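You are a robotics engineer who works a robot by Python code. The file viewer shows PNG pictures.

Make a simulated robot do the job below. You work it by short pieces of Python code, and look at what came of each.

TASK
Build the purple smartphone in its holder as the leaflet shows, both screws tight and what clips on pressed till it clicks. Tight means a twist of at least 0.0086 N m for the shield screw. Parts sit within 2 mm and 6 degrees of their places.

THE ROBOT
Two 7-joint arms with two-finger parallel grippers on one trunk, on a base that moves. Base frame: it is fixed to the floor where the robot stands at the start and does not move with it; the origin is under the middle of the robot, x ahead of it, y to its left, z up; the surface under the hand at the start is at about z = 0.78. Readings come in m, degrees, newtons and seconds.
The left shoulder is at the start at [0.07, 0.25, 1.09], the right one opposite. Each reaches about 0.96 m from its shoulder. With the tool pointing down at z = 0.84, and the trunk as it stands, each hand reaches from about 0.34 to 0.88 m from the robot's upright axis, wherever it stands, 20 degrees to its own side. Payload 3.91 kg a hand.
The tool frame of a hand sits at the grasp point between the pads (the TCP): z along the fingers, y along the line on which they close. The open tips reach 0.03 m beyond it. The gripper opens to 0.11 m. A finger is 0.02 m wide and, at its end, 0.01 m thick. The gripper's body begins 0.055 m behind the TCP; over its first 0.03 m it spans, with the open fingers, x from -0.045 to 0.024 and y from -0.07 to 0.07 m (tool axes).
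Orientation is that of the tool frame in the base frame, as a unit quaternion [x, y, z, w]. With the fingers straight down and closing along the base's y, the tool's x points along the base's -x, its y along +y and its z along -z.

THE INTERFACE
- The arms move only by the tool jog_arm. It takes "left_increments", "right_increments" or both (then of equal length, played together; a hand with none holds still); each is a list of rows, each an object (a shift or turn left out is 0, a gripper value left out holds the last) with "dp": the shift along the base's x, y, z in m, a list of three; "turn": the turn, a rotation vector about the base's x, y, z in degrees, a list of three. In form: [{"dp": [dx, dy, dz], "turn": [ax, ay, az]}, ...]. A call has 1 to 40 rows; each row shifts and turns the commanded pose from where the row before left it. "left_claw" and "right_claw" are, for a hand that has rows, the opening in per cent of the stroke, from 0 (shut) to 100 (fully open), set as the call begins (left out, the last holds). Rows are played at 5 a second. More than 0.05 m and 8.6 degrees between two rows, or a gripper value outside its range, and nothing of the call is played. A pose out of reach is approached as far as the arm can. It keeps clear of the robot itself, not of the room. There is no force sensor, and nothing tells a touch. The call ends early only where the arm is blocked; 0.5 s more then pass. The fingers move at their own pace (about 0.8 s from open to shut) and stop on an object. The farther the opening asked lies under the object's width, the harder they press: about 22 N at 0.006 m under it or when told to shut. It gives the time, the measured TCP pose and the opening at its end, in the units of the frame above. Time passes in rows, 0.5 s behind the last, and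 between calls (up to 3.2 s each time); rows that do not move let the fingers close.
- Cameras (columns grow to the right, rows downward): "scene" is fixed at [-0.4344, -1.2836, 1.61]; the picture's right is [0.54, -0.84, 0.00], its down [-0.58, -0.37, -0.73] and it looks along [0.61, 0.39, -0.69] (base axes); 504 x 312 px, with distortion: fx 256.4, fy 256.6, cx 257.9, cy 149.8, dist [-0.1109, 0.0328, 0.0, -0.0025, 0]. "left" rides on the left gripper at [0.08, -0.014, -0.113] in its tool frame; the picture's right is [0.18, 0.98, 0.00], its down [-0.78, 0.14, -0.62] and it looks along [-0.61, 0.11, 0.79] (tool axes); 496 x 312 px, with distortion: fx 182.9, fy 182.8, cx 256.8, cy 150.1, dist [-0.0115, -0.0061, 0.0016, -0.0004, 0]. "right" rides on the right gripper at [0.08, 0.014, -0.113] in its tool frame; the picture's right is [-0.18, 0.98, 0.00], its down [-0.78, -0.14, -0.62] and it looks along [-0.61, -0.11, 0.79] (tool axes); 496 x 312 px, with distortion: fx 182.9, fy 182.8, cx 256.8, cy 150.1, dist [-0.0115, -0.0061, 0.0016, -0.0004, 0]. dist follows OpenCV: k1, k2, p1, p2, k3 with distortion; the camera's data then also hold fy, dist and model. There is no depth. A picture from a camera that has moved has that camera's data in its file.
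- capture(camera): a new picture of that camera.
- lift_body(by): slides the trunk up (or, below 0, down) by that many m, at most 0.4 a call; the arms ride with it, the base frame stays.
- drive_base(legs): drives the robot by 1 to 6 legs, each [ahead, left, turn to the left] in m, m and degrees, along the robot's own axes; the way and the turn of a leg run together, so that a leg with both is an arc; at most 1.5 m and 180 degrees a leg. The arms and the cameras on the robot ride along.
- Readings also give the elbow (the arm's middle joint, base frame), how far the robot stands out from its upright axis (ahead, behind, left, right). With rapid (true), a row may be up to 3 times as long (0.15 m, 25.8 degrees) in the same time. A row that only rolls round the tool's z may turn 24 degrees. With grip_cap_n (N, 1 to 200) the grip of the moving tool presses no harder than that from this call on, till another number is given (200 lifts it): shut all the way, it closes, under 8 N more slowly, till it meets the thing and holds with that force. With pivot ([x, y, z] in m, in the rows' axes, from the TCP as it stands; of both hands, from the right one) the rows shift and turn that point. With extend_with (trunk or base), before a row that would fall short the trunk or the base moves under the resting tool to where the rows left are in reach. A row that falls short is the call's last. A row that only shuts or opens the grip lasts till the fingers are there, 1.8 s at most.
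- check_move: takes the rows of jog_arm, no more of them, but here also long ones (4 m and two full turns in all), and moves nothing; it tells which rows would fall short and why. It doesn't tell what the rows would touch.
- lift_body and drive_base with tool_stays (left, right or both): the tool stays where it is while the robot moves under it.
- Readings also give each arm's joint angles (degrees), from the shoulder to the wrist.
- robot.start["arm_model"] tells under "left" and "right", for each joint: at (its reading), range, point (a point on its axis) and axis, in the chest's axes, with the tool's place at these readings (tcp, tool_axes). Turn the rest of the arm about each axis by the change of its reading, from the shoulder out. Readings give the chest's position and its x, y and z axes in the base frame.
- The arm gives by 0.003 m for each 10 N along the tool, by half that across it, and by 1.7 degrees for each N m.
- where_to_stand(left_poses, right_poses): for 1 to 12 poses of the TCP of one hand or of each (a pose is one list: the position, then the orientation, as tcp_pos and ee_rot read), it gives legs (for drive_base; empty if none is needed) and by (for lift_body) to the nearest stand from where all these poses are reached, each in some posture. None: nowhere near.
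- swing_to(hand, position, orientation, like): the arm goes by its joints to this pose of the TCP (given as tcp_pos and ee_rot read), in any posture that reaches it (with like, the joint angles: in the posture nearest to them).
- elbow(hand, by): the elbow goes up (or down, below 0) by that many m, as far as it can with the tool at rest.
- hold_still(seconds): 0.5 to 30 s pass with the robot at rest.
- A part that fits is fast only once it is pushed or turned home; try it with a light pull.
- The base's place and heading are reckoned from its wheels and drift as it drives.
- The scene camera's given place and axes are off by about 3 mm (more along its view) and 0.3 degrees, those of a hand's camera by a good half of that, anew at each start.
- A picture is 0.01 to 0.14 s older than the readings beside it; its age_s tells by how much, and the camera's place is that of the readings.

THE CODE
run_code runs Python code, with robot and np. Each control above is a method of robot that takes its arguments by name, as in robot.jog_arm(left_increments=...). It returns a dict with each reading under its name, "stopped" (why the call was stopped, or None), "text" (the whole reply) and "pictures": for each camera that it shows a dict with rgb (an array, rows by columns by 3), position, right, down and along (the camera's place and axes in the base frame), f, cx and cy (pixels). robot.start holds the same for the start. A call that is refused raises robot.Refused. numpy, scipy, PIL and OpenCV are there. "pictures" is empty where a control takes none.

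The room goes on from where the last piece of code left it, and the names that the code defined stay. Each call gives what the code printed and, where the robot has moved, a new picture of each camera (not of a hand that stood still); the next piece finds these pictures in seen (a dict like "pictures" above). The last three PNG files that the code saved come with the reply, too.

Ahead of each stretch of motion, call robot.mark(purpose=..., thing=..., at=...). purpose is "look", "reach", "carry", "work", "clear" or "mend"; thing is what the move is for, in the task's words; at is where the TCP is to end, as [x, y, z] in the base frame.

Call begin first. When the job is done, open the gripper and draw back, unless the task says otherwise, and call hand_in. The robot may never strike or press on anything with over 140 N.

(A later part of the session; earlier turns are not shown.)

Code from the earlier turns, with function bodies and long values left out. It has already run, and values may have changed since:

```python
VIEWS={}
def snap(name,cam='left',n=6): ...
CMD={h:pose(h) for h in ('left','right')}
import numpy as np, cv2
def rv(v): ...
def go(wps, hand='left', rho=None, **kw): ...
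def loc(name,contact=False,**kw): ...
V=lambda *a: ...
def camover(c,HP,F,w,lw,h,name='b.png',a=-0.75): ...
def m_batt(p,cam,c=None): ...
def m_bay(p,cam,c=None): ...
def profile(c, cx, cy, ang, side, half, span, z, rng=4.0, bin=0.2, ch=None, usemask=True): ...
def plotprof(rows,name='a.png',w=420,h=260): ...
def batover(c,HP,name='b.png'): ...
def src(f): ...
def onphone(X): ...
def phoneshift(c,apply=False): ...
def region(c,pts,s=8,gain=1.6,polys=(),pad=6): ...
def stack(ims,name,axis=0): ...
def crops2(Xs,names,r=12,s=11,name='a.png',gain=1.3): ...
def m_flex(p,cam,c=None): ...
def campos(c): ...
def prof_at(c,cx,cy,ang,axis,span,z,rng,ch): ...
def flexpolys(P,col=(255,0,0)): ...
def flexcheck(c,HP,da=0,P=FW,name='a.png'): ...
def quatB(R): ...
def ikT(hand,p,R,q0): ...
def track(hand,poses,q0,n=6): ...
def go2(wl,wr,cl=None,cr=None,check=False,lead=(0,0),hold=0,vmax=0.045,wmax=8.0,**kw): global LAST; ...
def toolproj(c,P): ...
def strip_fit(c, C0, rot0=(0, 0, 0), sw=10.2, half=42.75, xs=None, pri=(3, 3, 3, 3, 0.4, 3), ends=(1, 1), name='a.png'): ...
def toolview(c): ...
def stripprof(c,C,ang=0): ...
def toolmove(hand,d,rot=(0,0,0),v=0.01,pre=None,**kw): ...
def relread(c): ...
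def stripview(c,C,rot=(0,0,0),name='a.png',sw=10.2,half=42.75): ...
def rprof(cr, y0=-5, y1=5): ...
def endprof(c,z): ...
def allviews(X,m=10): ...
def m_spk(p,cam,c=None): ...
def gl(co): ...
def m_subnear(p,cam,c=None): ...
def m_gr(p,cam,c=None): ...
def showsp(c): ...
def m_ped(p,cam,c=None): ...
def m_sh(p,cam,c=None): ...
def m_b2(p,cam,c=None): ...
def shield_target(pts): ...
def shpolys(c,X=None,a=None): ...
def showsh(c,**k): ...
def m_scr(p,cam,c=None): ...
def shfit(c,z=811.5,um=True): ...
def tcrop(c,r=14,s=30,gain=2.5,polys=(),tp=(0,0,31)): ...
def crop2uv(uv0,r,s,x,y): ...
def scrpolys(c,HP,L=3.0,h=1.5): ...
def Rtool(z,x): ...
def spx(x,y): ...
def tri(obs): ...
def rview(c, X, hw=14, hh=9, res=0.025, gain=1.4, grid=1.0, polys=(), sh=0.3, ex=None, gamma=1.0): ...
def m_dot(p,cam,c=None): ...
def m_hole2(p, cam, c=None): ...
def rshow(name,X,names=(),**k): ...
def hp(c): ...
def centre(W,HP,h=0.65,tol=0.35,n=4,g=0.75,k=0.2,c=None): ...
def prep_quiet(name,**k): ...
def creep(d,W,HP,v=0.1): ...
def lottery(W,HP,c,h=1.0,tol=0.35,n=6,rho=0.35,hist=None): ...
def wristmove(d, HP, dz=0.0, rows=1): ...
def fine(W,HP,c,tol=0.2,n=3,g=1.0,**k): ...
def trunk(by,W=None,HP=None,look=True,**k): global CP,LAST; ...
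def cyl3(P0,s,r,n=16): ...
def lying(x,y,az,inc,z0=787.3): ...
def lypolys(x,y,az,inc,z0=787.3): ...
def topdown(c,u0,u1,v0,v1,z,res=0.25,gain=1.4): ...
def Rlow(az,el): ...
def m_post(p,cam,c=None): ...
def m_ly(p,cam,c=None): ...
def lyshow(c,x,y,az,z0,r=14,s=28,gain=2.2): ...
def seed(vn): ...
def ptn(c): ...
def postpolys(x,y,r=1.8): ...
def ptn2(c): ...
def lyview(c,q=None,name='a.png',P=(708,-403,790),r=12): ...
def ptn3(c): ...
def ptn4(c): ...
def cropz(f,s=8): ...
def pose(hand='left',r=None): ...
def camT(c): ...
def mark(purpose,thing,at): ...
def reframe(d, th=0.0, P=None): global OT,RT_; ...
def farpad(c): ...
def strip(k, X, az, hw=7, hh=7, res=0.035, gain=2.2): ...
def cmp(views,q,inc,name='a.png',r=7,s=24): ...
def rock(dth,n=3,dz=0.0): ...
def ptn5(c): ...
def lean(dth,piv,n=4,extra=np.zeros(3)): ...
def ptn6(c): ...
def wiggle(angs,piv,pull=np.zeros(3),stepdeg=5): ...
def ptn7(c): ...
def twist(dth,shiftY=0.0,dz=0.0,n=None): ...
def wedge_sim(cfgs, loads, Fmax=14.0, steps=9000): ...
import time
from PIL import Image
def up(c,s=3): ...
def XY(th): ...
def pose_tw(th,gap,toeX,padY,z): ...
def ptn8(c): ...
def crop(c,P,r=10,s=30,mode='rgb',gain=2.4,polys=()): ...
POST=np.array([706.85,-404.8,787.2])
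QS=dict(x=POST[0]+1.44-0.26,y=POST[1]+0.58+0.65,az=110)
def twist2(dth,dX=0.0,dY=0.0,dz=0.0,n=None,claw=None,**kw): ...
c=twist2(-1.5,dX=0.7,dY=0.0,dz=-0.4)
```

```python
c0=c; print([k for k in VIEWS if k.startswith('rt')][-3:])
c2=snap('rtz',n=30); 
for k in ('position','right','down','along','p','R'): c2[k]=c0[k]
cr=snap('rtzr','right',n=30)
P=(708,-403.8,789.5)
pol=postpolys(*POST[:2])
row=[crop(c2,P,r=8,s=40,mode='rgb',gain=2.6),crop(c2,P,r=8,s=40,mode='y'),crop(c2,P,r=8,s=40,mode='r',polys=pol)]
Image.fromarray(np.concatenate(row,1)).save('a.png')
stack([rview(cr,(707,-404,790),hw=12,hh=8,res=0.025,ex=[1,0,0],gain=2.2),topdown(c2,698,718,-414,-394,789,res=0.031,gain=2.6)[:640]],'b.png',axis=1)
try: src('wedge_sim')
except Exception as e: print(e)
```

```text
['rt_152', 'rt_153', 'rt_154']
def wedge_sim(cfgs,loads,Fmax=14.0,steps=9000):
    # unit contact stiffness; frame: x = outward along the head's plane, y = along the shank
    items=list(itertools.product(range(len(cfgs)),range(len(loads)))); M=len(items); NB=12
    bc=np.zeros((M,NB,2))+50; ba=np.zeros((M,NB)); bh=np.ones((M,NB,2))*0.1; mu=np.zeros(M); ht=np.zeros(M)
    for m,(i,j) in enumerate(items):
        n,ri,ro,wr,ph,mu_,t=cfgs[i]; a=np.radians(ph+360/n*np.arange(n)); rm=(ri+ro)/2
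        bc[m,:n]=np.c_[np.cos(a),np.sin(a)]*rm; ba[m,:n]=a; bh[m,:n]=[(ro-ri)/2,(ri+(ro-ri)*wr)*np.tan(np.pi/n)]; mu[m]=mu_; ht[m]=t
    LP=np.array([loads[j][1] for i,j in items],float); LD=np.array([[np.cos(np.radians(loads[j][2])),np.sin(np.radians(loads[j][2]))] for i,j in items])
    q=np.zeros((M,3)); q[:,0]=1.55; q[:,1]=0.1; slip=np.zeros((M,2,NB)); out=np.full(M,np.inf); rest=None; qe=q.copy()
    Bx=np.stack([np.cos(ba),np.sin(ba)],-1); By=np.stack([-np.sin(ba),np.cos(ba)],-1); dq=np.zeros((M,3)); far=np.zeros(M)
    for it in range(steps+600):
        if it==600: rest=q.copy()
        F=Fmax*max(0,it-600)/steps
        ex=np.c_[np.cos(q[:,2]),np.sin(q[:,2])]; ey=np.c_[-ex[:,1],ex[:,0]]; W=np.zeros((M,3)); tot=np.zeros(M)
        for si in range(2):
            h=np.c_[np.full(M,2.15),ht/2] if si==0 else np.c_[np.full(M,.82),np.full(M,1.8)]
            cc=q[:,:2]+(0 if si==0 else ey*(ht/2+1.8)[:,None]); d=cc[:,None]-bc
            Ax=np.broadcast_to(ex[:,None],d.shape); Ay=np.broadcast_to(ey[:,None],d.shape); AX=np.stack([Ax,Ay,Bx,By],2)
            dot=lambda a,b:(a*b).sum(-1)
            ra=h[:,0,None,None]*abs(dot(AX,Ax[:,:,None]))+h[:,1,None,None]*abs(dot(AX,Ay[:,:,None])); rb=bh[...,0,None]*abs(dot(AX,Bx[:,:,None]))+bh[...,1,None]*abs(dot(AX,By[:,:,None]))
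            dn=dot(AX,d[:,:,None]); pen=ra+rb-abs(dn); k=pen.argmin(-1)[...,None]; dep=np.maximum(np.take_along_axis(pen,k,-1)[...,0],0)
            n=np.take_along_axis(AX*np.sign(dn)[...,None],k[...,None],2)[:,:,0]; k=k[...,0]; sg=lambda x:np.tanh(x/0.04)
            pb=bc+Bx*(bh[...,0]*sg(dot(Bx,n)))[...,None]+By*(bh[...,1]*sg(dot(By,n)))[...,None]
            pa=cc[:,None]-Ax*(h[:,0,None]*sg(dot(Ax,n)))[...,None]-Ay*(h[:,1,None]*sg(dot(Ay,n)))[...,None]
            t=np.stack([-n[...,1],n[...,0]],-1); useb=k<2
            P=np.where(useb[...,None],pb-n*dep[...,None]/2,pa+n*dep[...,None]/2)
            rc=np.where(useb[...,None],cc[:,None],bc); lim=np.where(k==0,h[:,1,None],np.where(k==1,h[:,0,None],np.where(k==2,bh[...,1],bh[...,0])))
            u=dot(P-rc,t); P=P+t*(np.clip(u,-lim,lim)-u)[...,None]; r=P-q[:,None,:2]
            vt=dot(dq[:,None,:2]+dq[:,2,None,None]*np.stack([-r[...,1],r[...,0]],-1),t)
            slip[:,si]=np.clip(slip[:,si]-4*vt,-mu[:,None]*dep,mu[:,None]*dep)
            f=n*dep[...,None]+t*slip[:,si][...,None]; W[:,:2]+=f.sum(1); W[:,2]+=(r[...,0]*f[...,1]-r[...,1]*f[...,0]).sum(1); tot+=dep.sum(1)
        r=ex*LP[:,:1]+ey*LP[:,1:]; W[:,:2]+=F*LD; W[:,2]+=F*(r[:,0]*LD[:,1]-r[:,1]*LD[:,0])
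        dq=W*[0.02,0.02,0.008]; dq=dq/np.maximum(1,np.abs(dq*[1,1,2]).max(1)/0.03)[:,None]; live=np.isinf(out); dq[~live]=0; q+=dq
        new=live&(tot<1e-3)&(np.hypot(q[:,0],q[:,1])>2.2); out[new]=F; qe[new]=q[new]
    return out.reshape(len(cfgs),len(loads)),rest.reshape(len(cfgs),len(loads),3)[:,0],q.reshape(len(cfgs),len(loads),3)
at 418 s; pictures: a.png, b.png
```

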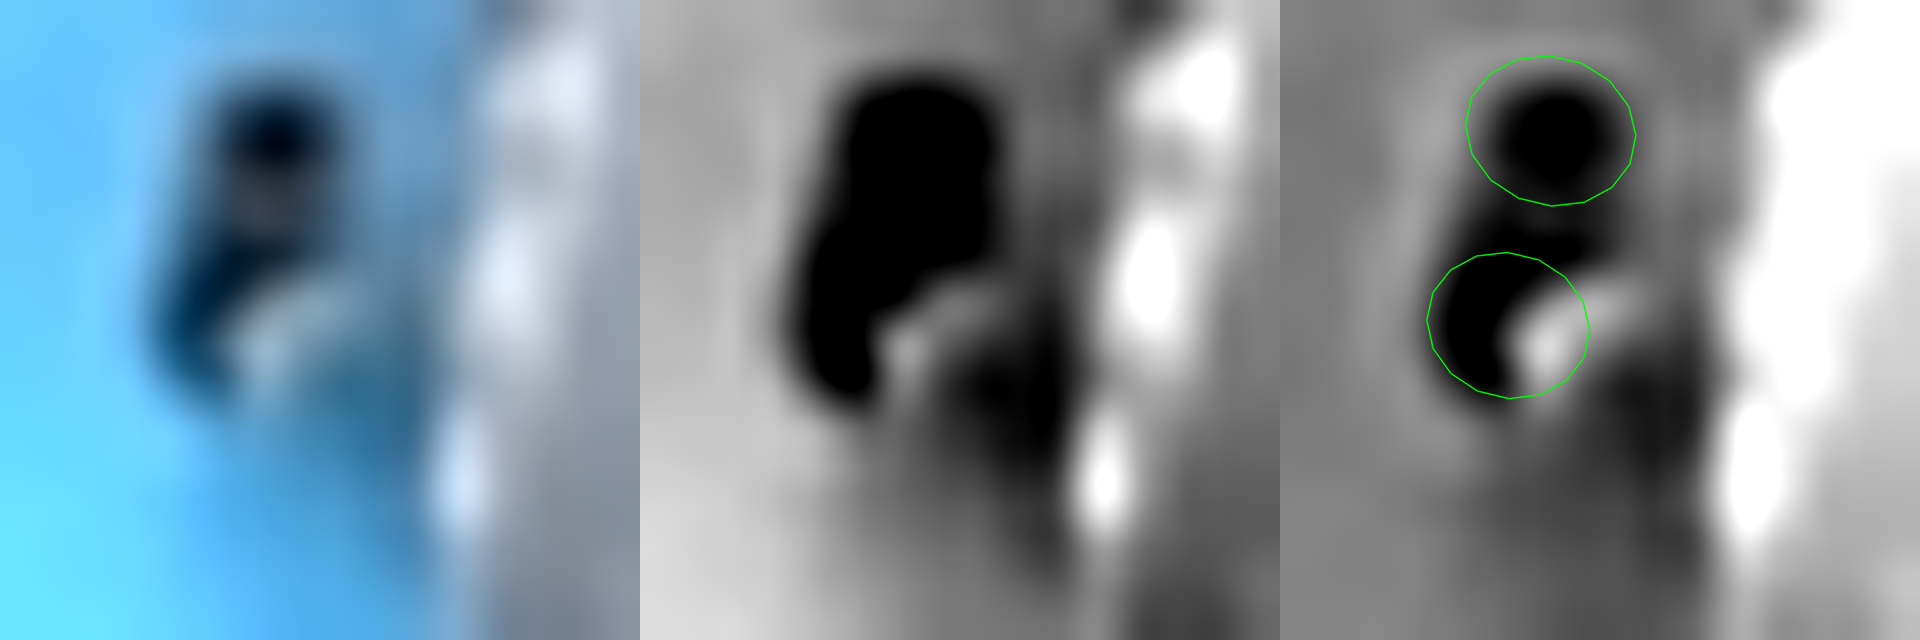

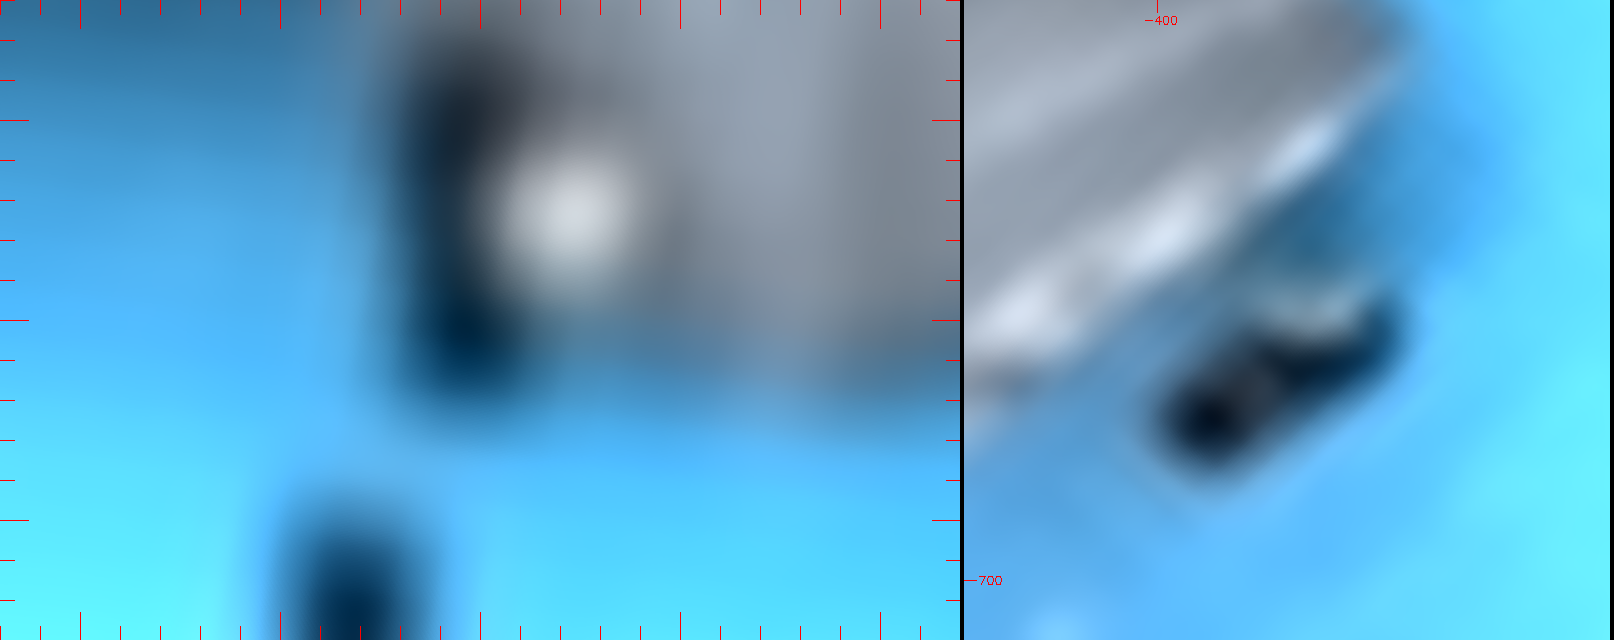

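```python
p0,R0=CMD['left']
o=c0['off']
mark('clear','freed screw',p0+[0,0,0.014])
R1=rv([0,0,3.0])@R0
go([(p0+[0,0,0.0015],R0),(p0+[0,0,0.004],R1,0.003),(p0+[0,0,0.0175],rv([0,0,8.0])@R0,0.007)],claw=54.0,quiet=True)
c=loc('fr1',search=0.004); ptn8(c)
c2=snap('fr1b',n=24)
for k in ('position','right','down','along','p','R'): c2[k]=c[k]
cr=snap('fr1r','right',n=24)
P=(709,-404,789.5)
row=[crop(c2,P,r=10,s=32,mode='rgb',gain=2.4),crop(c2,P,r=10,s=32,mode='y'),crop(c2,P,r=10,s=32,mode='r',polys=postpolys(*POST[:2]))]
Image.fromarray(np.concatenate(row,1)).save('a.png')
stack([rview(cr,(707,-404,790),hw=12,hh=8,res=0.025,ex=[1,0,0],gain=2.2),topdown(c2,688,728,-424,-384,789,res=0.062,gain=2.2)[:640]],'b.png',axis=1)
```

```text
pose [ 685.6  -416.94  830.43] sd [0.08 0.1  0.12] n 22 rms px 0.22 d_read [ 1.15  0.07 -0.16  0.08 -0.02  0.24] bad []
  act-cmd [-2.28  0.89 -5.06] deg [ 0.07  0.53 -0.77] yaw 135.95 tool z [-0.0031 -0.0041 -1.    ] TIP [ 685.51 -417.06  800.43]
  off-mean [ 0.19  0.68 -1.48]
theta -44.05 | toe X 3.49  pad1 Y 5.60 | heel-rail 0.65  pad2 Y rel rail 0.79 | z1 799.09 z2 799.37 gap 0.059 tz [-0.0031 -0.0041] off [ 0.2  0.7 -1.5] q7 38.4
at 419 s; pictures: scene, left, a.png, b.png
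```

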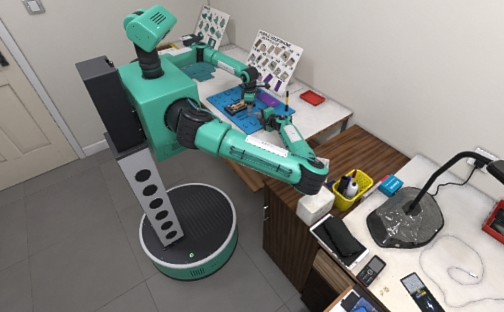

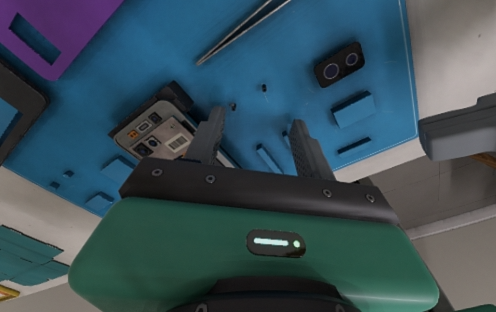

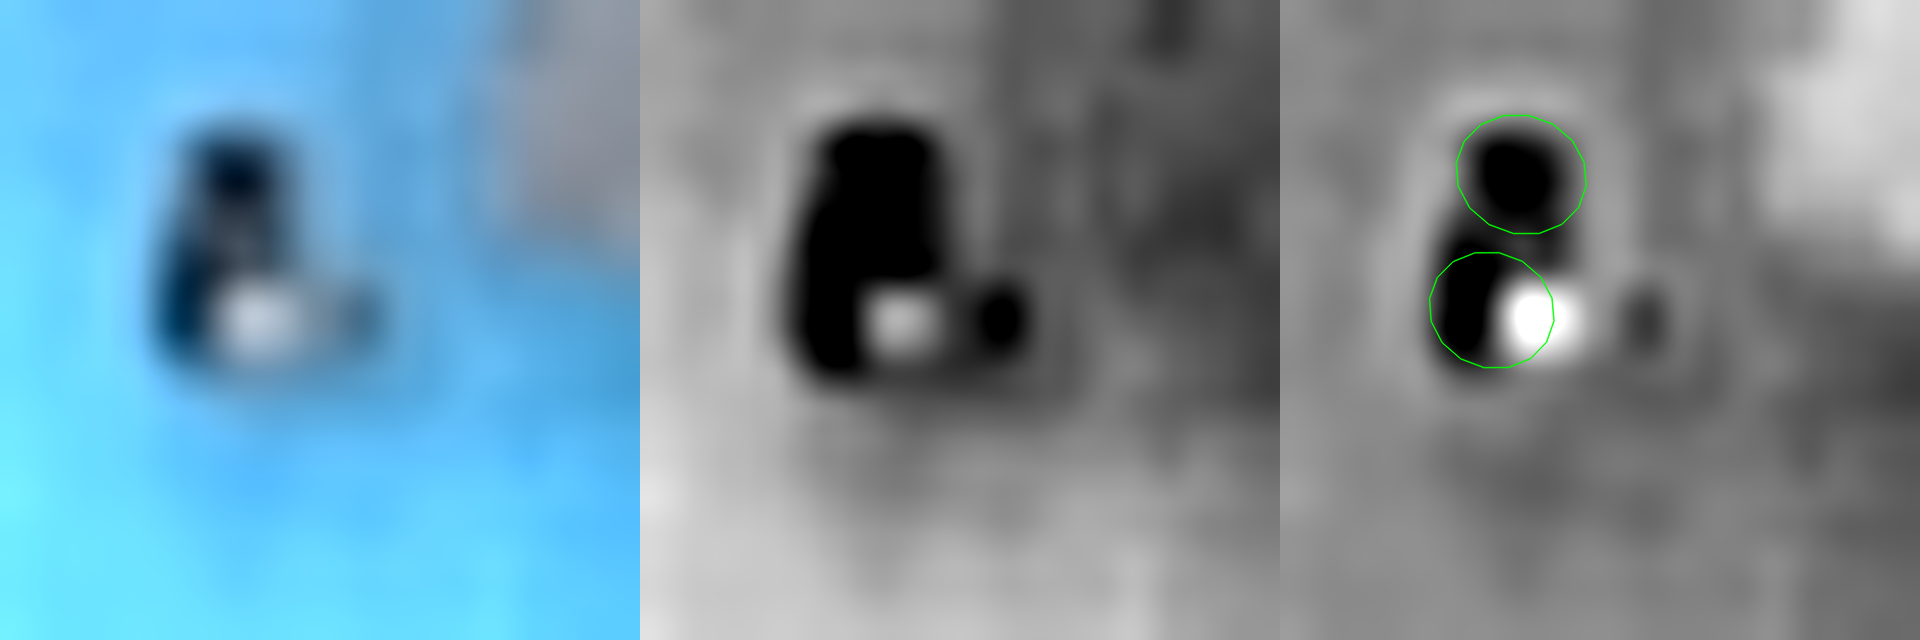

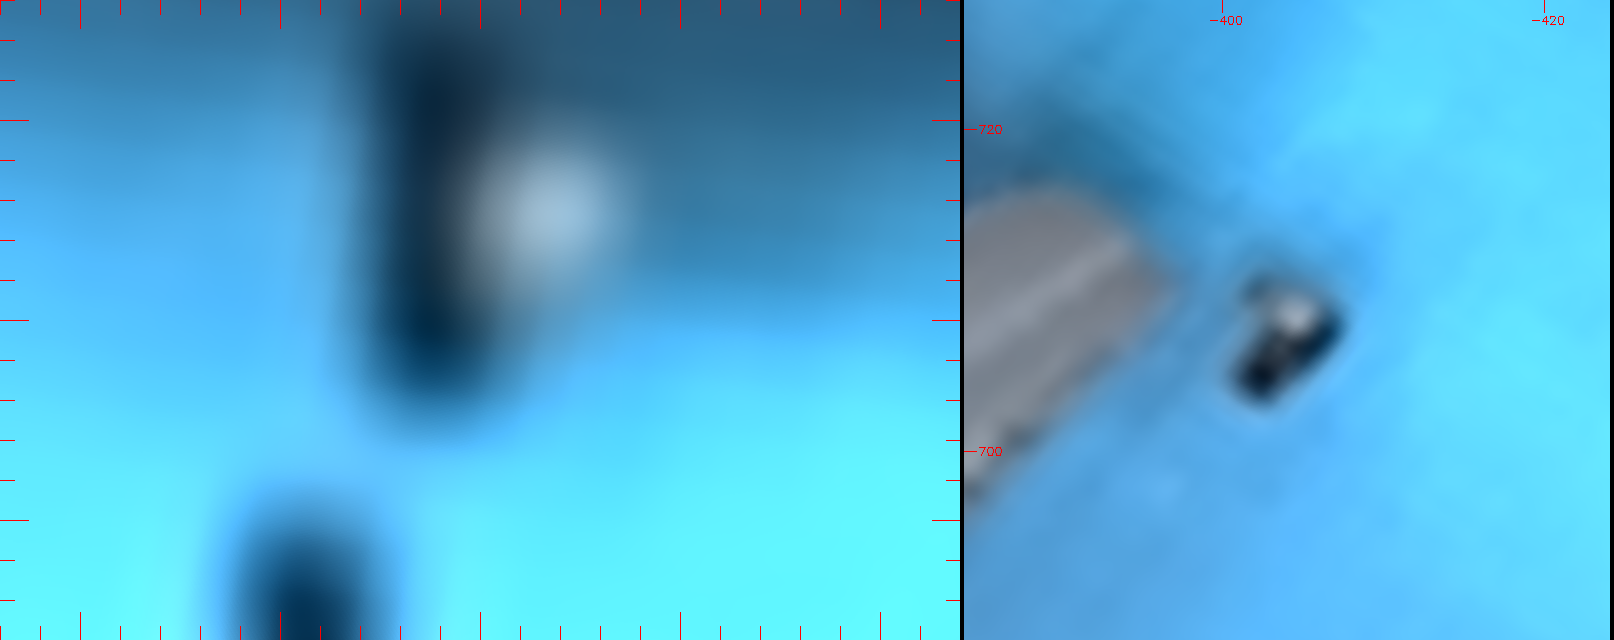

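```python
import itertools
def wsim(cfg,q0,ctrl,steps,slip0=None,rec=50):
    # cfg rows: n,ri,ro,wr,phase,mu,thick ; ctrl(it,q,ex,ey)-> wrench (M,3); unit contact stiffness
    M=len(cfg); NB=12
    bc=np.zeros((M,NB,2))+50; ba=np.zeros((M,NB)); bh=np.ones((M,NB,2))*0.1; mu=np.zeros(M); ht=np.zeros(M)
    for m,(n,ri,ro,wr,ph,mu_,t) in enumerate(cfg):
        n=int(n); a=np.radians(ph+360/n*np.arange(n)); rm=(ri+ro)/2
        bc[m,:n]=np.c_[np.cos(a),np.sin(a)]*rm; ba[m,:n]=a; bh[m,:n]=[(ro-ri)/2,(ri+(ro-ri)*wr)*np.tan(np.pi/n)]; mu[m]=mu_; ht[m]=t
    q=q0.copy(); slip=np.zeros((M,2,NB)) if slip0 is None else slip0.copy()
    Bx=np.stack([np.cos(ba),np.sin(ba)],-1); By=np.stack([-np.sin(ba),np.cos(ba)],-1); dq=np.zeros((M,3)); out=[]
    dot=lambda a,b:(a*b).sum(-1); sg=lambda x:np.tanh(x/0.04)
    for it in range(steps):
        ex=np.c_[np.cos(q[:,2]),np.sin(q[:,2])]; ey=np.c_[-ex[:,1],ex[:,0]]; W=np.zeros((M,3)); tot=np.zeros(M)
        for si in range(2):
            h=np.c_[np.full(M,2.15),ht/2] if si==0 else np.c_[np.full(M,.82),np.full(M,1.8)]
            cc=q[:,:2]+(0 if si==0 else ey*(ht/2+1.8)[:,None]); d=cc[:,None]-bc
            Ax=np.broadcast_to(ex[:,None],d.shape); Ay=np.broadcast_to(ey[:,None],d.shape); AX=np.stack([Ax,Ay,Bx,By],2)
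            ra=h[:,0,None,None]*abs(dot(AX,Ax[:,:,None]))+h[:,1,None,None]*abs(dot(AX,Ay[:,:,None])); rb=bh[...,0,None]*abs(dot(AX,Bx[:,:,None]))+bh[...,1,None]*abs(dot(AX,By[:,:,None]))
            dn=dot(AX,d[:,:,None]); pen=ra+rb-abs(dn); k=pen.argmin(-1)[...,None]; dep=np.maximum(np.take_along_axis(pen,k,-1)[...,0],0)
            n=np.take_along_axis(AX*np.sign(dn)[...,None],k[...,None],2)[:,:,0]; k=k[...,0]
            pb=bc+Bx*(bh[...,0]*sg(dot(Bx,n)))[...,None]+By*(bh[...,1]*sg(dot(By,n)))[...,None]
            pa=cc[:,None]-Ax*(h[:,0,None]*sg(dot(Ax,n)))[...,None]-Ay*(h[:,1,None]*sg(dot(Ay,n)))[...,None]
            t=np.stack([-n[...,1],n[...,0]],-1); useb=k<2
            P=np.where(useb[...,None],pb-n*dep[...,None]/2,pa+n*dep[...,None]/2)
            rc=np.where(useb[...,None],cc[:,None],bc); lim=np.where(k==0,h[:,1,None],np.where(k==1,h[:,0,None],np.where(k==2,bh[...,1],bh[...,0])))
            u=dot(P-rc,t); P=P+t*(np.clip(u,-lim,lim)-u)[...,None]; r=P-q[:,None,:2]
            vt=dot(dq[:,None,:2]+dq[:,2,None,None]*np.stack([-r[...,1],r[...,0]],-1),t)
            slip[:,si]=np.clip(slip[:,si]-4*vt,-mu[:,None]*dep,mu[:,None]*dep)
            f=n*dep[...,None]+t*slip[:,si][...,None]; W[:,:2]+=f.sum(1); W[:,2]+=(r[...,0]*f[...,1]-r[...,1]*f[...,0]).sum(1); tot+=dep.sum(1)
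        E=ctrl(it,q,ex,ey,tot); W+=E
        dq=W*[0.02,0.02,0.008]; dq=dq/np.maximum(1,np.abs(dq*[1,1,2]).max(1)/0.03)[:,None]; q+=dq
        if it%rec==0: out.append(np.c_[q,E,tot])
    return q,slip,np.array(out)
CF=np.array([(n,ri,ro,wr,ph*360/n,mu,1.3) for n in (6,8,10,12) for (ri,ro) in ((1.05,1.8),(0.95,1.75)) for wr in (0.5,1.0) for ph in (0,0.25,0.5,0.75) for mu in (0.3,0.6,1.0)])
q0=np.zeros((len(CF),3)); q0[:,0]=1.55; q0[:,1]=0.1
t0=time.time(); qr,sl,o=wsim(CF,q0,lambda it,q,ex,ey,tot:np.zeros((len(q),3)),600); held=o[-1][:,6]>0.2
print(len(CF),held.sum(),time.time()-t0)
CF1=CF[held]; qr=qr[held]; sl=sl[held]
def pusher(az,LPt,q_,travel,steps,k=1.0):
    D=np.c_[np.cos(np.radians(az)),np.sin(np.radians(az))]*np.ones((len(q_),1)); ex=np.c_[np.cos(q_[:,2]),np.sin(q_[:,2])]; ey=np.c_[-ex[:,1],ex[:,0]]
    s0=((q_[:,:2]+ex*LPt[0]+ey*LPt[1])*D).sum(1)
    def f(it,q,ex,ey,tot):
        r=ex*LPt[0]+ey*LPt[1]; s=((q[:,:2]+r)*D).sum(1); F=k*np.maximum(0,s0+travel*it/steps-s)
        return np.c_[F[:,None]*D,F*(r[:,0]*D[:,1]-r[:,1]*D[:,0])]
    return f
q2,sl2,o2=wsim(CF1,qr,pusher(-60,(-0.3,3.9),qr,14,7000),7000,sl,rec=25); print(time.time()-t0)
for m in range(len(CF1)):
    o=o2[:,m]; rot=-np.degrees(o[:,2]-qr[m,2]); F=np.hypot(o[:,3],o[:,4]); fr_=np.where(o[:,6]<0.02)[0]; e=fr_[0] if len(fr_) else len(o)
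    def at(a):
        i=np.where(rot[:e]>=a)[0]; return F[:i[0]+1][-6:].max() if len(i) else np.nan
    if m%2==0: print(CF1[m][:6].round(2),'rest',qr[m,:2].round(2),round(np.degrees(qr[m,2])),'sumN %.1f'%o[0,6],'F@15,30,60,80,95',np.round([at(a) for a in (15,30,60,80,95)],1),'max %.1f'%F[:e].max(),'out at rot',round(rot[min(e,len(o)-1)]) if e<len(o) else None)
```

```text
15,30,60,80,95 [0.3 0.4 0.3 nan nan] max 0.4 out at rot 66
[ 8.    1.05  1.8   1.   22.5   1.  ] rest [1.55 0.09] -6 sumN 3.1 F@15,30,60,80,95 [0.2 0.7 0.8 0.9 nan] max 0.9 out at rot 95
[ 8.    1.05  1.8   1.   33.75  0.6 ] rest [1.61 0.18] -10 sumN 2.6 F@15,30,60,80,95 [0.5 0.5 0.7 nan nan] max 0.7 out at rot 76
[8.   0.95 1.75 0.5  0.   0.3 ] rest [1.64 0.42] 1 sumN 2.3 F@15,30,60,80,95 [0.4 0.4 0.4 nan nan] max 0.5 out at rot 68
[8.   0.95 1.75 0.5  0.   1.  ] rest [1.63 0.34] 0 sumN 2.3 F@15,30,60,80,95 [0.6 0.8 0.8 0.9 0.9] max 1.0 out at rot 116
[ 8.    0.95  1.75  0.5  11.25  0.6 ] rest [ 1.57 -0.12] -11 sumN 2.6 F@15,30,60,80,95 [0.3 0.4 0.5 0.7 nan] max 0.7 out at rot 94
[ 8.    0.95  1.75  0.5  22.5   0.3 ] rest [1.57 0.06] -5 sumN 2.6 F@15,30,60,80,95 [0.2 0.3 0.2 0.4 nan] max 0.4 out at rot 81
[ 8.    0.95  1.75  0.5  22.5   1.  ] rest [1.56 0.09] -3 sumN 2.6 F@15,30,60,80,95 [0.4 0.6 0.7 0.8 0.8] max 0.8 out at rot 98
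[ 8.    0.95  1.75  0.5  33.75  0.6 ] rest [1.58 0.31] 1 sumN 2.5 F@15,30,60,80,95 [0.4 0.5 0.5 0.6 nan] max 0.6 out at rot 89
[8.   0.95 1.75 1.   0.   0.3 ] rest [1.62 0.44] 1 sumN 2.7 F@15,30,60,80,95 [0.5 0.5 0.4 nan nan] max 0.5 out at rot 69
[8.   0.95 1.75 1.   0.   1.  ] rest [1.62 0.37] 0 sumN 2.7 F@15,30,60,80,95 [0.7 0.8 0.8 1.  1.1] max 1.3 out at rot 115
[ 8.    0.95  1.75  1.   11.25  0.6 ] rest [1.56 0.08] -2 sumN 3.3 F@15,30,60,80,95 [0.3 0.1 0.5 0.6 0.7] max 0.7 out at rot 99
[ 8.    0.95  1.75  1.   22.5   0.3 ] rest [1.57 0.01] -11 sumN 3.2 F@15,30,60,80,95 [0.3 0.4 0.3 nan nan] max 0.4 out at rot 74
[ 8.    0.95  1.75  1.   22.5   1.  ] rest [1.56 0.08] -4 sumN 3.3 F@15,30,60,80,95 [0.3 0.7 0.8 0.9 0.9] max 0.9 out at rot 97
[ 8.    0.95  1.75  1.   33.75  0.6 ] rest [1.6  0.14] -9 sumN 2.8 F@15,30,60,80,95 [0.6 0.6 0.7 nan nan] max 0.7 out at rot 77
[10.    1.05  1.8   0.5   0.    0.3 ] rest [1.58 0.4 ] 1 sumN 2.5 F@15,30,60,80,95 [0.5 0.4 0.3 nan nan] max 0.5 out at rot 72
[10.    1.05  1.8   0.5   0.    1.  ] rest [1.58 0.37] 1 sumN 2.5 F@15,30,60,80,95 [0.8 0.8 0.9 1.  1.3] max 1.6 out at rot 134
[10.    1.05  1.8   0.5   9.    0.6 ] rest [1.55 0.03] -7 sumN 2.6 F@15,30,60,80,95 [0.1 0.5 0.6 0.6 nan] max 0.7 out at rot 92
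[10.    1.05  1.8   0.5  18.    0.3 ] rest [ 1.6  -0.05] -14 sumN 2.5 F@15,30,60,80,95 [0.4 0.4 0.2 nan nan] max 0.5 out at rot 72
[10.    1.05  1.8   0.5  18.    1.  ] rest [1.55 0.01] -9 sumN 2.6 F@15,30,60,80,95 [0.6 0.8 0.6 1.  1.3] max 1.3 out at rot 113
[10.    1.05  1.8   0.5  27.    0.6 ] rest [1.56 0.16] -5 sumN 2.5 F@15,30,60,80,95 [0.6 0.5 0.6 0.8 1. ] max 1.0 out at rot 109
[10.    1.05  1.8   1.    0.    0.3 ] rest [1.72 0.35] -1 sumN 2.8 F@15,30,60,80,95 [0.4 0.4 0.2 nan nan] max 0.5 out at rot 66
[10.    1.05  1.8   1.    0.    1.  ] rest [1.62 0.27] -3 sumN 3.0 F@15,30,60,80,95 [0.6 0.8 0.9 1.1 1.3] max 1.7 out at rot 135
[10.    1.05  1.8   1.    9.    0.6 ] rest [1.55 0.03] -6 sumN 3.0 F@15,30,60,80,95 [0.3 0.4 0.7 0.5 nan] max 0.7 out at rot 92
[10.    1.05  1.8   1.   18.    0.3 ] rest [1.57 0.16] -7 sumN 3.1 F@15,30,60,80,95 [0.3 0.4 0.1 nan nan] max 0.5 out at rot 77
[10.    1.05  1.8   1.   18.    1.  ] rest [1.56 0.17] -4 sumN 3.1 F@15,30,60,80,95 [0.4 0.6 0.9 1.  1.3] max 1.7 out at rot 126
[10.    1.05  1.8   1.   27.    0.6 ] rest [1.57 0.17] -5 sumN 3.1 F@15,30,60,80,95 [0.5 0.6 0.5 0.9 1. ] max 1.0 out at rot 110
[10.    0.95  1.75  0.5   0.    0.3 ] rest [1.59 0.37] 3 sumN 2.7 F@15,30,60,80,95 [0.6 0.4 0.3 nan nan] max 0.6 out at rot 73
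[10.    0.95  1.75  0.5   0.    1.  ] rest [1.57 0.33] 2 sumN 2.7 F@15,30,60,80,95 [0.8 0.8 0.9 1.  1.1] max 1.6 out at rot 137
[10.    0.95  1.75  0.5   9.    0.6 ] rest [1.56 0.01] -4 sumN 2.6 F@15,30,60,80,95 [0.1 0.5 0.6 0.5 nan] max 0.7 out at rot 94
[10.    0.95  1.75  0.5  18.    0.3 ] rest [ 1.6  -0.04] -10 sumN 2.7 F@15,30,60,80,95 [0.4 0.3 0.2 nan nan] max 0.5 out at rot 76
[10.    0.95  1.75  0.5  18.    1.  ] rest [1.57 0.04] -4 sumN 2.7 F@15,30,60,80,95 [0.5 0.8 0.5 1.1 1.2] max 1.3 out at rot 120
[10.    0.95  1.75  0.5  27.    0.6 ] rest [1.57 0.15] -2 sumN 2.7 F@15,30,60,80,95 [0.6 0.6 0.6 0.7 1. ] max 1.0 out at rot 111
[10.    0.95  1.75  1.    0.    0.3 ] rest [1.68 0.31] -1 sumN 3.1 F@15,30,60,80,95 [0.4 0.4 0.2 nan nan] max 0.5 out at rot 66
[10.    0.95  1.75  1.    0.    1.  ] rest [1.61 0.24] -1 sumN 3.2 F@15,30,60,80,95 [0.7 0.9 0.9 1.  1.3] max 1.8 out at rot 137
[10.    0.95  1.75  1.    9.    0.6 ] rest [1.56 0.02] -3 sumN 3.1 F@15,30,60,80,95 [0.3 0.5 0.6 0.5 nan] max 0.7 out at rot 95
[10.    0.95  1.75  1.   18.    0.3 ] rest [1.57 0.15] -3 sumN 3.2 F@15,30,60,80,95 [0.2 0.4 0.5 0.2 nan] max 0.5 out at rot 81
[10.    0.95  1.75  1.   18.    1.  ] rest [1.57 0.16] -1 sumN 3.2 F@15,30,60,80,95 [0.4 0.7 0.6 1.  1.3] max 1.6 out at rot 128
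[10.    0.95  1.75  1.   27.    0.6 ] rest [1.57 0.16] -3 sumN 3.3 F@15,30,60,80,95 [0.5 0.6 0.5 0.8 1. ] max 1.0 out at rot 112
[12.    1.05  1.8   0.5   0.    0.3 ] rest [1.59 0.3 ] 0 sumN 2.7 F@15,30,60,80,95 [0.4 0.5 0.4 0.2 0.2] max 0.6 out at rot 97
[12.    1.05  1.8   0.5   0.    1.  ] rest [1.57 0.24] 0 sumN 2.7 F@15,30,60,80,95 [0.8 0.8 0.8 1.1 1.4] max 1.5 out at rot 131
[12.    1.05  1.8   0.5   7.5   0.6 ] rest [1.54 0.03] -4 sumN 2.8 F@15,30,60,80,95 [0.2 0.4 0.6 0.9 1. ] max 1.2 out at rot 121
[12.    1.05  1.8   0.5  15.    0.3 ] rest [1.57 0.09] -7 sumN 2.6 F@15,30,60,80,95 [0.3 0.4 0.2 nan nan] max 0.5 out at rot 76
[12.    1.05  1.8   0.5  15.    1.  ] rest [1.56 0.1 ] -6 sumN 2.6 F@15,30,60,80,95 [0.5 0.7 0.7 1.  1.4] max 2.0 out at rot 136
[12.    1.05  1.8   0.5  22.5   0.6 ] rest [1.59 0.1 ] -6 sumN 2.7 F@15,30,60,80,95 [0.5 0.6 0.7 0.9 1. ] max 1.0 out at rot 107
[12.    1.05  1.8   1.    0.    0.3 ] rest [1.59 0.32] 0 sumN 3.2 F@15,30,60,80,95 [0.5 0.5 0.5 nan nan] max 0.6 out at rot 70
[12.    1.05  1.8   1.    0.    1.  ] rest [1.58 0.25] 0 sumN 3.2 F@15,30,60,80,95 [0.8 0.8 0.9 1.1 1.5] max 1.6 out at rot 131
[12.    1.05  1.8   1.    7.5   0.6 ] rest [ 1.55 -0.03] -11 sumN 3.1 F@15,30,60,80,95 [0.5 0.5 0.8 1.  1.2] max 1.2 out at rot 113
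[12.    1.05  1.8   1.   15.    0.3 ] rest [1.57 0.11] -7 sumN 3.0 F@15,30,60,80,95 [0.4 0.4 0.5 nan nan] max 0.5 out at rot 76
[12.    1.05  1.8   1.   15.    1.  ] rest [1.56 0.12] -6 sumN 3.1 F@15,30,60,80,95 [0.8 0.8 1.  1.2 1.4] max 2.3 out at rot 136
[12.    1.05  1.8   1.   22.5   0.6 ] rest [1.58 0.22] -4 sumN 3.1 F@15,30,60,80,95 [0.5 0.6 0.6 0.9 1. ] max 1.0 out at rot 110
[12.    0.95  1.75  0.5   0.    0.3 ] rest [1.59 0.27] 1 sumN 2.8 F@15,30,60,80,95 [0.5 0.5 0.4 0.2 0.2] max 0.6 out at rot 96
[12.    0.95  1.75  0.5   0.    1.  ] rest [1.57 0.21] 1 sumN 2.8 F@15,30,60,80,95 [0.8 0.5 0.8 0.8 1.3] max 1.5 out at rot 135
[12.    0.95  1.75  0.5   7.5   0.6 ] rest [1.56 0.04] -2 sumN 2.8 F@15,30,60,80,95 [0.2 0.5 0.6 0.8 1. ] max 1.1 out at rot 123
[12.    0.95  1.75  0.5  15.    0.3 ] rest [1.58 0.09] -4 sumN 2.7 F@15,30,60,80,95 [0.3 0.4 0.2 nan nan] max 0.6 out at rot 79
[12.    0.95  1.75  0.5  15.    1.  ] rest [1.57 0.1 ] -3 sumN 2.7 F@15,30,60,80,95 [0.5 0.8 0.7 0.9 1.1] max 1.9 out at rot 142
[12.    0.95  1.75  0.5  22.5   0.6 ] rest [1.58 0.09] -4 sumN 2.8 F@15,30,60,80,95 [0.6 0.6 0.6 0.8 0.7] max 0.9 out at rot 106
[12.    0.95  1.75  1.    0.    0.3 ] rest [1.59 0.29] 1 sumN 3.3 F@15,30,60,80,95 [0.5 0.5 0.5 nan nan] max 0.5 out at rot 69
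[12.    0.95  1.75  1.    0.    1.  ] rest [1.58 0.23] 1 sumN 3.4 F@15,30,60,80,95 [0.8 0.8 0.8 1.  1.4] max 1.6 out at rot 135
[12.    0.95  1.75  1.    7.5   0.6 ] rest [ 1.56 -0.02] -8 sumN 3.3 F@15,30,60,80,95 [0.4 0.6 0.7 0.9 1.1] max 1.2 out at rot 119
[12.    0.95  1.75  1.   15.    0.3 ] rest [1.58 0.1 ] -4 sumN 3.3 F@15,30,60,80,95 [0.4 0.4 0.5 nan nan] max 0.5 out at rot 78
[12.    0.95  1.75  1.   15.    1.  ] rest [1.57 0.1 ] -3 sumN 3.3 F@15,30,60,80,95 [0.8 0.8 0.8 1.1 1.2] max 2.0 out at rot 142
[12.    0.95  1.75  1.   22.5   0.6 ] rest [1.58 0.21] -2 sumN 3.3 F@15,30,60,80,95 [0.6 0.6 0.5 0.8 1. ] max 1.0 out at rot 110
at 419 s; pictures: none, as the robot has not moved
```

```python
obs=np.array([23,36,42,45,56.]); sel=[]
for m in range(len(CF1)):
    o=o2[:,m]; rot=-np.degrees(o[:,2]-qr[m,2]); F=np.hypot(o[:,3],o[:,4]); fr_=np.where(o[:,6]<0.02)[0]; e=fr_[0] if len(fr_) else len(o)
    f=[]
    for a in (15,30,60,80,95):
        i=np.where(rot[:e]>=a)[0]; f.append(F[:i[0]+1][-6:].max() if len(i) else np.nan)
    f=np.array(f)
    if np.isnan(f).any() or rot[min(e,len(o)-1)]<102: continue
    k=(obs@f)/(f@f); r_=np.sqrt(np.mean((obs-k*f)**2))
    if r_<7.5: sel.append((m,k,r_,k*F[:e].max(),rot[min(e,len(o)-1)]))
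idx=np.array([s[0] for s in sel]); KK=np.array([s[1] for s in sel]); CF2=CF1[idx]; print(len(idx),'k',np.percentile(KK,[10,50,90]).round(0),'Fmax',np.percentile([s[3] for s in sel],[10,50,90]).round(0),'rot out',np.percentile([s[4] for s in sel],[10,50,90]).round(0))
def until(rotlim):
    base=pusher(-60,(-0.3,3.9),qr[idx],14,7000); done=np.zeros(len(idx),bool); last=np.zeros((len(idx),3)); t_=np.zeros(len(idx))
    def f(it,q,ex,ey,tot):
        E=base(it,q,ex,ey,tot); new=(~done)&(-np.degrees(q[:,2]-qr[idx,2])>=rotlim); done[new]=True; last[new]=E[new]; t_[new]=it
        return np.where(done[:,None],last*np.clip(1-(it-t_)/150,0,1)[:,None],E)
    return f
q3,sl3,o3=wsim(CF2,qr[idx],until(102),6500,sl[idx],rec=25)
for j in range(len(idx)):
    a=q3[j,2]; ex=np.array([np.cos(a),np.sin(a)]); ey=np.array([-ex[1],ex[0]])
    print(CF2[j][:6].round(2),'k %.0f Fmax %.0f out %.0f'%(sel[j][1],sel[j][3],sel[j][4]),'| after: rot %.0f  centre along plane %.2f along shank %.2f  sumN %.2f'%(-np.degrees(a-qr[idx[j],2]),q3[j,:2]@ex,q3[j,:2]@ey,o3[-1,j,6]))
```

```text
54 k [41. 49. 58.] Fmax [54. 63. 85.] rot out [109. 122. 137.]
[6.   1.05 1.8  0.5  0.   1.  ] k 50 Fmax 53 out 108 | after: rot 169  centre along plane -1.81 along shank 2.61  sumN 0.00
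[6.   0.95 1.75 0.5  0.   1.  ] k 51 Fmax 54 out 112 | after: rot 176  centre along plane -1.85 along shank 2.57  sumN 0.00
[8.   1.05 1.8  0.5  0.   1.  ] k 48 Fmax 74 out 135 | after: rot 96  centre along plane 0.88 along shank 0.76  sumN 3.81
[8.   0.95 1.75 0.5  0.   1.  ] k 50 Fmax 50 out 116 | after: rot 163  centre along plane -1.41 along shank 2.52  sumN 0.00
[ 8.    0.95  1.75  0.5  33.75  1.  ] k 53 Fmax 63 out 126 | after: rot 84  centre along plane 1.28 along shank 1.10  sumN 2.97
[8.   0.95 1.75 1.   0.   1.  ] k 46 Fmax 58 out 115 | after: rot 166  centre along plane -1.64 along shank 2.52  sumN 0.00
[10.    1.05  1.8   0.5   0.    1.  ] k 42 Fmax 67 out 134 | after: rot 88  centre along plane 1.11 along shank 0.73  sumN 3.52
[10.    1.05  1.8   0.5   9.    1.  ] k 49 Fmax 72 out 122 | after: rot 77  centre along plane 1.21 along shank 0.97  sumN 3.17
[10.    1.05  1.8   0.5  18.    0.6 ] k 55 Fmax 63 out 110 | after: rot 123  centre along plane 0.08 along shank 2.63  sumN 0.00
[10.    1.05  1.8   0.5  18.    1.  ] k 46 Fmax 62 out 113 | after: rot 164  centre along plane -1.72 along shank 2.54  sumN 0.00
[10.    1.05  1.8   0.5  27.    0.6 ] k 56 Fmax 59 out 109 | after: rot 109  centre along plane 0.64 along shank 2.51  sumN 0.00
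[10.    1.05  1.8   0.5  27.    1.  ] k 45 Fmax 56 out 111 | after: rot 139  centre along plane -0.52 along shank 2.68  sumN 0.00
[10.    1.05  1.8   1.    0.    0.6 ] k 57 Fmax 52 out 103 | after: rot 103  centre along plane 0.74 along shank 2.54  sumN 0.00
[10.    1.05  1.8   1.    0.    1.  ] k 43 Fmax 74 out 135 | after: rot 86  centre along plane 1.15 along shank 0.79  sumN 3.91
[10.    1.05  1.8   1.    9.    1.  ] k 47 Fmax 75 out 125 | after: rot 82  centre along plane 1.13 along shank 1.05  sumN 3.75
[10.    1.05  1.8   1.   18.    1.  ] k 46 Fmax 79 out 126 | after: rot 73  centre along plane 1.30 along shank 0.96  sumN 3.36
[10.    1.05  1.8   1.   27.    0.6 ] k 57 Fmax 57 out 110 | after: rot 110  centre along plane 0.61 along shank 2.54  sumN 0.00
[10.    1.05  1.8   1.   27.    1.  ] k 44 Fmax 83 out 140 | after: rot 88  centre along plane 1.12 along shank 0.72  sumN 4.00
[10.    0.95  1.75  0.5   9.    1.  ] k 50 Fmax 73 out 128 | after: rot 79  centre along plane 1.29 along shank 0.89  sumN 3.21
[10.    0.95  1.75  0.5  18.    0.6 ] k 59 Fmax 63 out 114 | after: rot 133  centre along plane 0.04 along shank 2.70  sumN 0.00
[10.    0.95  1.75  0.5  27.    0.6 ] k 58 Fmax 56 out 111 | after: rot 111  centre along plane 0.84 along shank 2.45  sumN 0.00
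[10.    0.95  1.75  0.5  27.    1.  ] k 45 Fmax 56 out 117 | after: rot 174  centre along plane -1.88 along shank 2.43  sumN 0.00
[10.    0.95  1.75  1.    0.    1.  ] k 43 Fmax 75 out 137 | after: rot 86  centre along plane 1.25 along shank 0.72  sumN 3.96
[10.    0.95  1.75  1.    9.    1.  ] k 50 Fmax 94 out 135 | after: rot 82  centre along plane 1.27 along shank 0.94  sumN 3.68
[10.    0.95  1.75  1.   18.    1.  ] k 48 Fmax 77 out 128 | after: rot 73  centre along plane 1.39 along shank 0.88  sumN 3.42
[10.    0.95  1.75  1.   27.    0.6 ] k 58 Fmax 56 out 112 | after: rot 112  centre along plane 0.81 along shank 2.49  sumN 0.00
[10.    0.95  1.75  1.   27.    1.  ] k 44 Fmax 86 out 142 | after: rot 88  centre along plane 1.26 along shank 0.64  sumN 4.04
[12.    1.05  1.8   0.5   0.    0.6 ] k 56 Fmax 51 out 105 | after: rot 105  centre along plane 0.75 along shank 2.49  sumN 0.00
[12.    1.05  1.8   0.5   0.    1.  ] k 41 Fmax 63 out 131 | after: rot 88  centre along plane 1.19 along shank 0.95  sumN 3.68
[12.    1.05  1.8   0.5   7.5   0.6 ] k 59 Fmax 71 out 121 | after: rot 77  centre along plane 1.38 along shank 0.95  sumN 3.22
[12.    1.05  1.8   0.5   7.5   1.  ] k 47 Fmax 67 out 123 | after: rot 80  centre along plane 1.27 along shank 1.07  sumN 3.35
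[12.    1.05  1.8   0.5  15.    0.6 ] k 56 Fmax 62 out 113 | after: rot 148  centre along plane -0.87 along shank 2.74  sumN 0.00
[12.    1.05  1.8   0.5  15.    1.  ] k 45 Fmax 91 out 136 | after: rot 88  centre along plane 1.03 along shank 0.80  sumN 4.03
[12.    1.05  1.8   0.5  22.5   0.6 ] k 55 Fmax 55 out 107 | after: rot 108  centre along plane 0.60 along shank 2.49  sumN 0.00
[12.    1.05  1.8   0.5  22.5   1.  ] k 41 Fmax 70 out 134 | after: rot 80  centre along plane 1.29 along shank 0.71  sumN 3.53
[12.    1.05  1.8   1.    0.    0.6 ] k 54 Fmax 51 out 106 | after: rot 106  centre along plane 0.75 along shank 2.51  sumN 0.00
[12.    1.05  1.8   1.    0.    1.  ] k 39 Fmax 63 out 131 | after: rot 83  centre along plane 1.26 along shank 0.84  sumN 4.07
[12.    1.05  1.8   1.    7.5   0.6 ] k 49 Fmax 60 out 113 | after: rot 167  centre along plane -1.96 along shank 2.56  sumN 0.00
[12.    1.05  1.8   1.    7.5   1.  ] k 39 Fmax 57 out 117 | after: rot 181  centre along plane -2.54 along shank 2.42  sumN 0.00
[12.    1.05  1.8   1.   15.    0.6 ] k 53 Fmax 60 out 113 | after: rot 159  centre along plane -1.44 along shank 2.65  sumN 0.00
[12.    1.05  1.8   1.   15.    1.  ] k 40 Fmax 92 out 136 | after: rot 90  centre along plane 1.02 along shank 0.85  sumN 4.50
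[12.    1.05  1.8   1.   22.5   0.6 ] k 56 Fmax 58 out 110 | after: rot 110  centre along plane 0.62 along shank 2.51  sumN 0.00
[12.    1.05  1.8   1.   22.5   1.  ] k 40 Fmax 80 out 135 | after: rot 83  centre along plane 1.14 along shank 0.80  sumN 4.27
[12.    0.95  1.75  0.5   7.5   0.6 ] k 62 Fmax 71 out 123 | after: rot 76  centre along plane 1.50 along shank 0.83  sumN 3.24
[12.    0.95  1.75  0.5  15.    0.6 ] k 63 Fmax 61 out 113 | after: rot 123  centre along plane 0.63 along shank 2.60  sumN 0.00
[12.    0.95  1.75  0.5  15.    1.  ] k 52 Fmax 96 out 142 | after: rot 85  centre along plane 1.24 along shank 0.66  sumN 3.85
[12.    0.95  1.75  0.5  22.5   1.  ] k 42 Fmax 70 out 136 | after: rot 78  centre along plane 1.40 along shank 0.59  sumN 3.48
[12.    0.95  1.75  1.    0.    1.  ] k 42 Fmax 68 out 135 | after: rot 89  centre along plane 1.33 along shank 0.90  sumN 4.00
[12.    0.95  1.75  1.    7.5   0.6 ] k 52 Fmax 63 out 119 | after: rot 180  centre along plane -2.21 along shank 2.45  sumN 0.00
[12.    0.95  1.75  1.    7.5   1.  ] k 41 Fmax 60 out 123 | after: rot 189  centre along plane -2.52 along shank 2.40  sumN 0.00
[12.    0.95  1.75  1.   15.    0.6 ] k 56 Fmax 60 out 115 | after: rot 132  centre along plane 0.21 along shank 2.73  sumN 0.00
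[12.    0.95  1.75  1.   15.    1.  ] k 43 Fmax 86 out 142 | after: rot 87  centre along plane 1.30 along shank 0.69  sumN 4.25
[12.    0.95  1.75  1.   22.5   0.6 ] k 58 Fmax 57 out 110 | after: rot 110  centre along plane 0.85 along shank 2.46  sumN 0.00
[12.    0.95  1.75  1.   22.5   1.  ] k 44 Fmax 78 out 139 | after: rot 87  centre along plane 1.40 along shank 0.74  sumN 4.03
at 419 s; pictures: none, as the robot has not moved
```

```python
st=o3[-1,:,6]>0.2; CF3=CF2[st]; q3s=q3[st]; sl3s=sl3[st]; K3=KK[st]; M=len(CF3); print(M)
def follow(rel,LPt,steps,Fmax):
    def f(it,q,ex,ey,tot):
        r=ex*LPt[0]+ey*LPt[1]; D=ex*np.sin(np.radians(rel))+ey*np.cos(np.radians(rel)); F=Fmax*it/steps*(tot>0.01)
        return np.c_[F[:,None]*D,F*(r[:,0]*D[:,1]-r[:,1]*D[:,0])]
    return f
def report(tag,o,q_):
    res=[]
    for m in range(M):
        x=o[:,m]; rot=-np.degrees(x[:,2]-q_[m,2]); F=np.hypot(x[:,3],x[:,4])*K3[m]; fr_=np.where(x[:,6]<0.02)[0]; e=fr_[0] if len(fr_) else len(x); i=F[:e].argmax()
        a=np.degrees(np.arctan2(x[i,4],x[i,3])); ang=(np.degrees(x[i,2])+90-a+180)%360-180
        res.append((F[i],rot[i],ang,rot[min(e,len(x)-1)],len(fr_)>0))
    res=np.array(res); pc=lambda k:np.percentile(res[:,k],[15,50,85]).round(0)
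    print(tag,'Fmax',pc(0),'rot at peak',pc(1),'force-shank angle at peak',pc(2),'rot out',pc(3),'freed %d/%d'%(res[:,4].sum(),M))
sh_az=np.degrees(q3s[:,2])+90
for rel in (165,150,135,120,105,90,70,45,0,-45,-90,-120):
    _,_,o=wsim(CF3,q3s,pusher(sh_az-rel,(0,3.9),q3s,13,5000),5000,sl3s,rec=20); report('fixed %4d'%rel,o,q3s)
for rel in (110,90,75,60,45):
    _,_,o=wsim(CF3,q3s,follow(rel,(0,3.9),6000,2.2),6000,sl3s,rec=20); report('follow %3d'%rel,o,q3s)
```

```text
27
fixed  165 Fmax [68. 75. 95.] rot at peak [104. 114. 126.] force-shank angle at peak [39. 51. 61.] rot out [129. 141. 152.] freed 27/27
fixed  150 Fmax [69. 77. 93.] rot at peak [ 80. 101. 111.] force-shank angle at peak [39. 49. 70.] rot out [112. 127. 139.] freed 27/27
fixed  135 Fmax [71. 78. 96.] rot at peak [77. 87. 97.] force-shank angle at peak [38. 48. 58.] rot out [103. 114. 123.] freed 27/27
fixed  120 Fmax [62. 80. 91.] rot at peak [65. 73. 79.] force-shank angle at peak [41. 47. 55.] rot out [ 84.  98. 109.] freed 27/27
fixed  105 Fmax [70. 74. 89.] rot at peak [49. 59. 67.] force-shank angle at peak [38. 46. 56.] rot out [72. 83. 92.] freed 27/27
fixed   90 Fmax [58. 83. 93.] rot at peak [32. 45. 55.] force-shank angle at peak [35. 45. 58.] rot out [50. 74. 81.] freed 27/27
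fixed   70 Fmax [66. 74. 83.] rot at peak [23. 27. 32.] force-shank angle at peak [38. 43. 47.] rot out [45. 52. 56.] freed 27/27
fixed   45 Fmax [ 94. 109. 114.] rot at peak [16. 18. 21.] force-shank angle at peak [24. 27. 29.] rot out [37. 40. 41.] freed 27/27
fixed    0 Fmax [55. 73. 89.] rot at peak [-17. -10.  -7.] force-shank angle at peak [ 7. 10. 17.] rot out [-5. -3.  0.] freed 27/27
fixed  -45 Fmax [74. 84. 95.] rot at peak [-64. -61. -56.] force-shank angle at peak [11. 16. 19.] rot out [-49. -47. -46.] freed 27/27
fixed  -90 Fmax [71. 80. 93.] rot at peak [-112. -108. -101.] force-shank angle at peak [11. 18. 22.] rot out [-96. -93. -92.] freed 27/27
fixed -120 Fmax [73. 86. 96.] rot at peak [-140. -137. -110.] force-shank angle at peak [-10.  17.  20.] rot out [-125. -123. -121.] freed 27/27
follow 110 Fmax [ 90.  96. 111.] rot at peak [ 706. 1800. 2294.] force-shank angle at peak [109. 109. 109.] rot out [ 706. 1800. 2294.] freed 0/27
follow  90 Fmax [ 90.  96. 111.] rot at peak [ 692. 1007. 1863.] force-shank angle at peak [89. 89. 89.] rot out [ 692. 1007. 1863.] freed 0/27
follow  75 Fmax [ 90.  96. 110.] rot at peak [ 440.  529. 1390.] force-shank angle at peak [74. 75. 75.] rot out [ 440.  529. 1390.] freed 4/27
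follow  60 Fmax [ 88.  95. 107.] rot at peak [412. 436. 474.] force-shank angle at peak [60. 60. 60.] rot out [412. 436. 474.] freed 2/27
follow  45 Fmax [67. 83. 96.] rot at peak [ 47.  69. 424.] force-shank angle at peak [44. 44. 45.] rot out [ 61.  83. 424.] freed 16/27
at 419 s; pictures: none, as the robot has not moved
```

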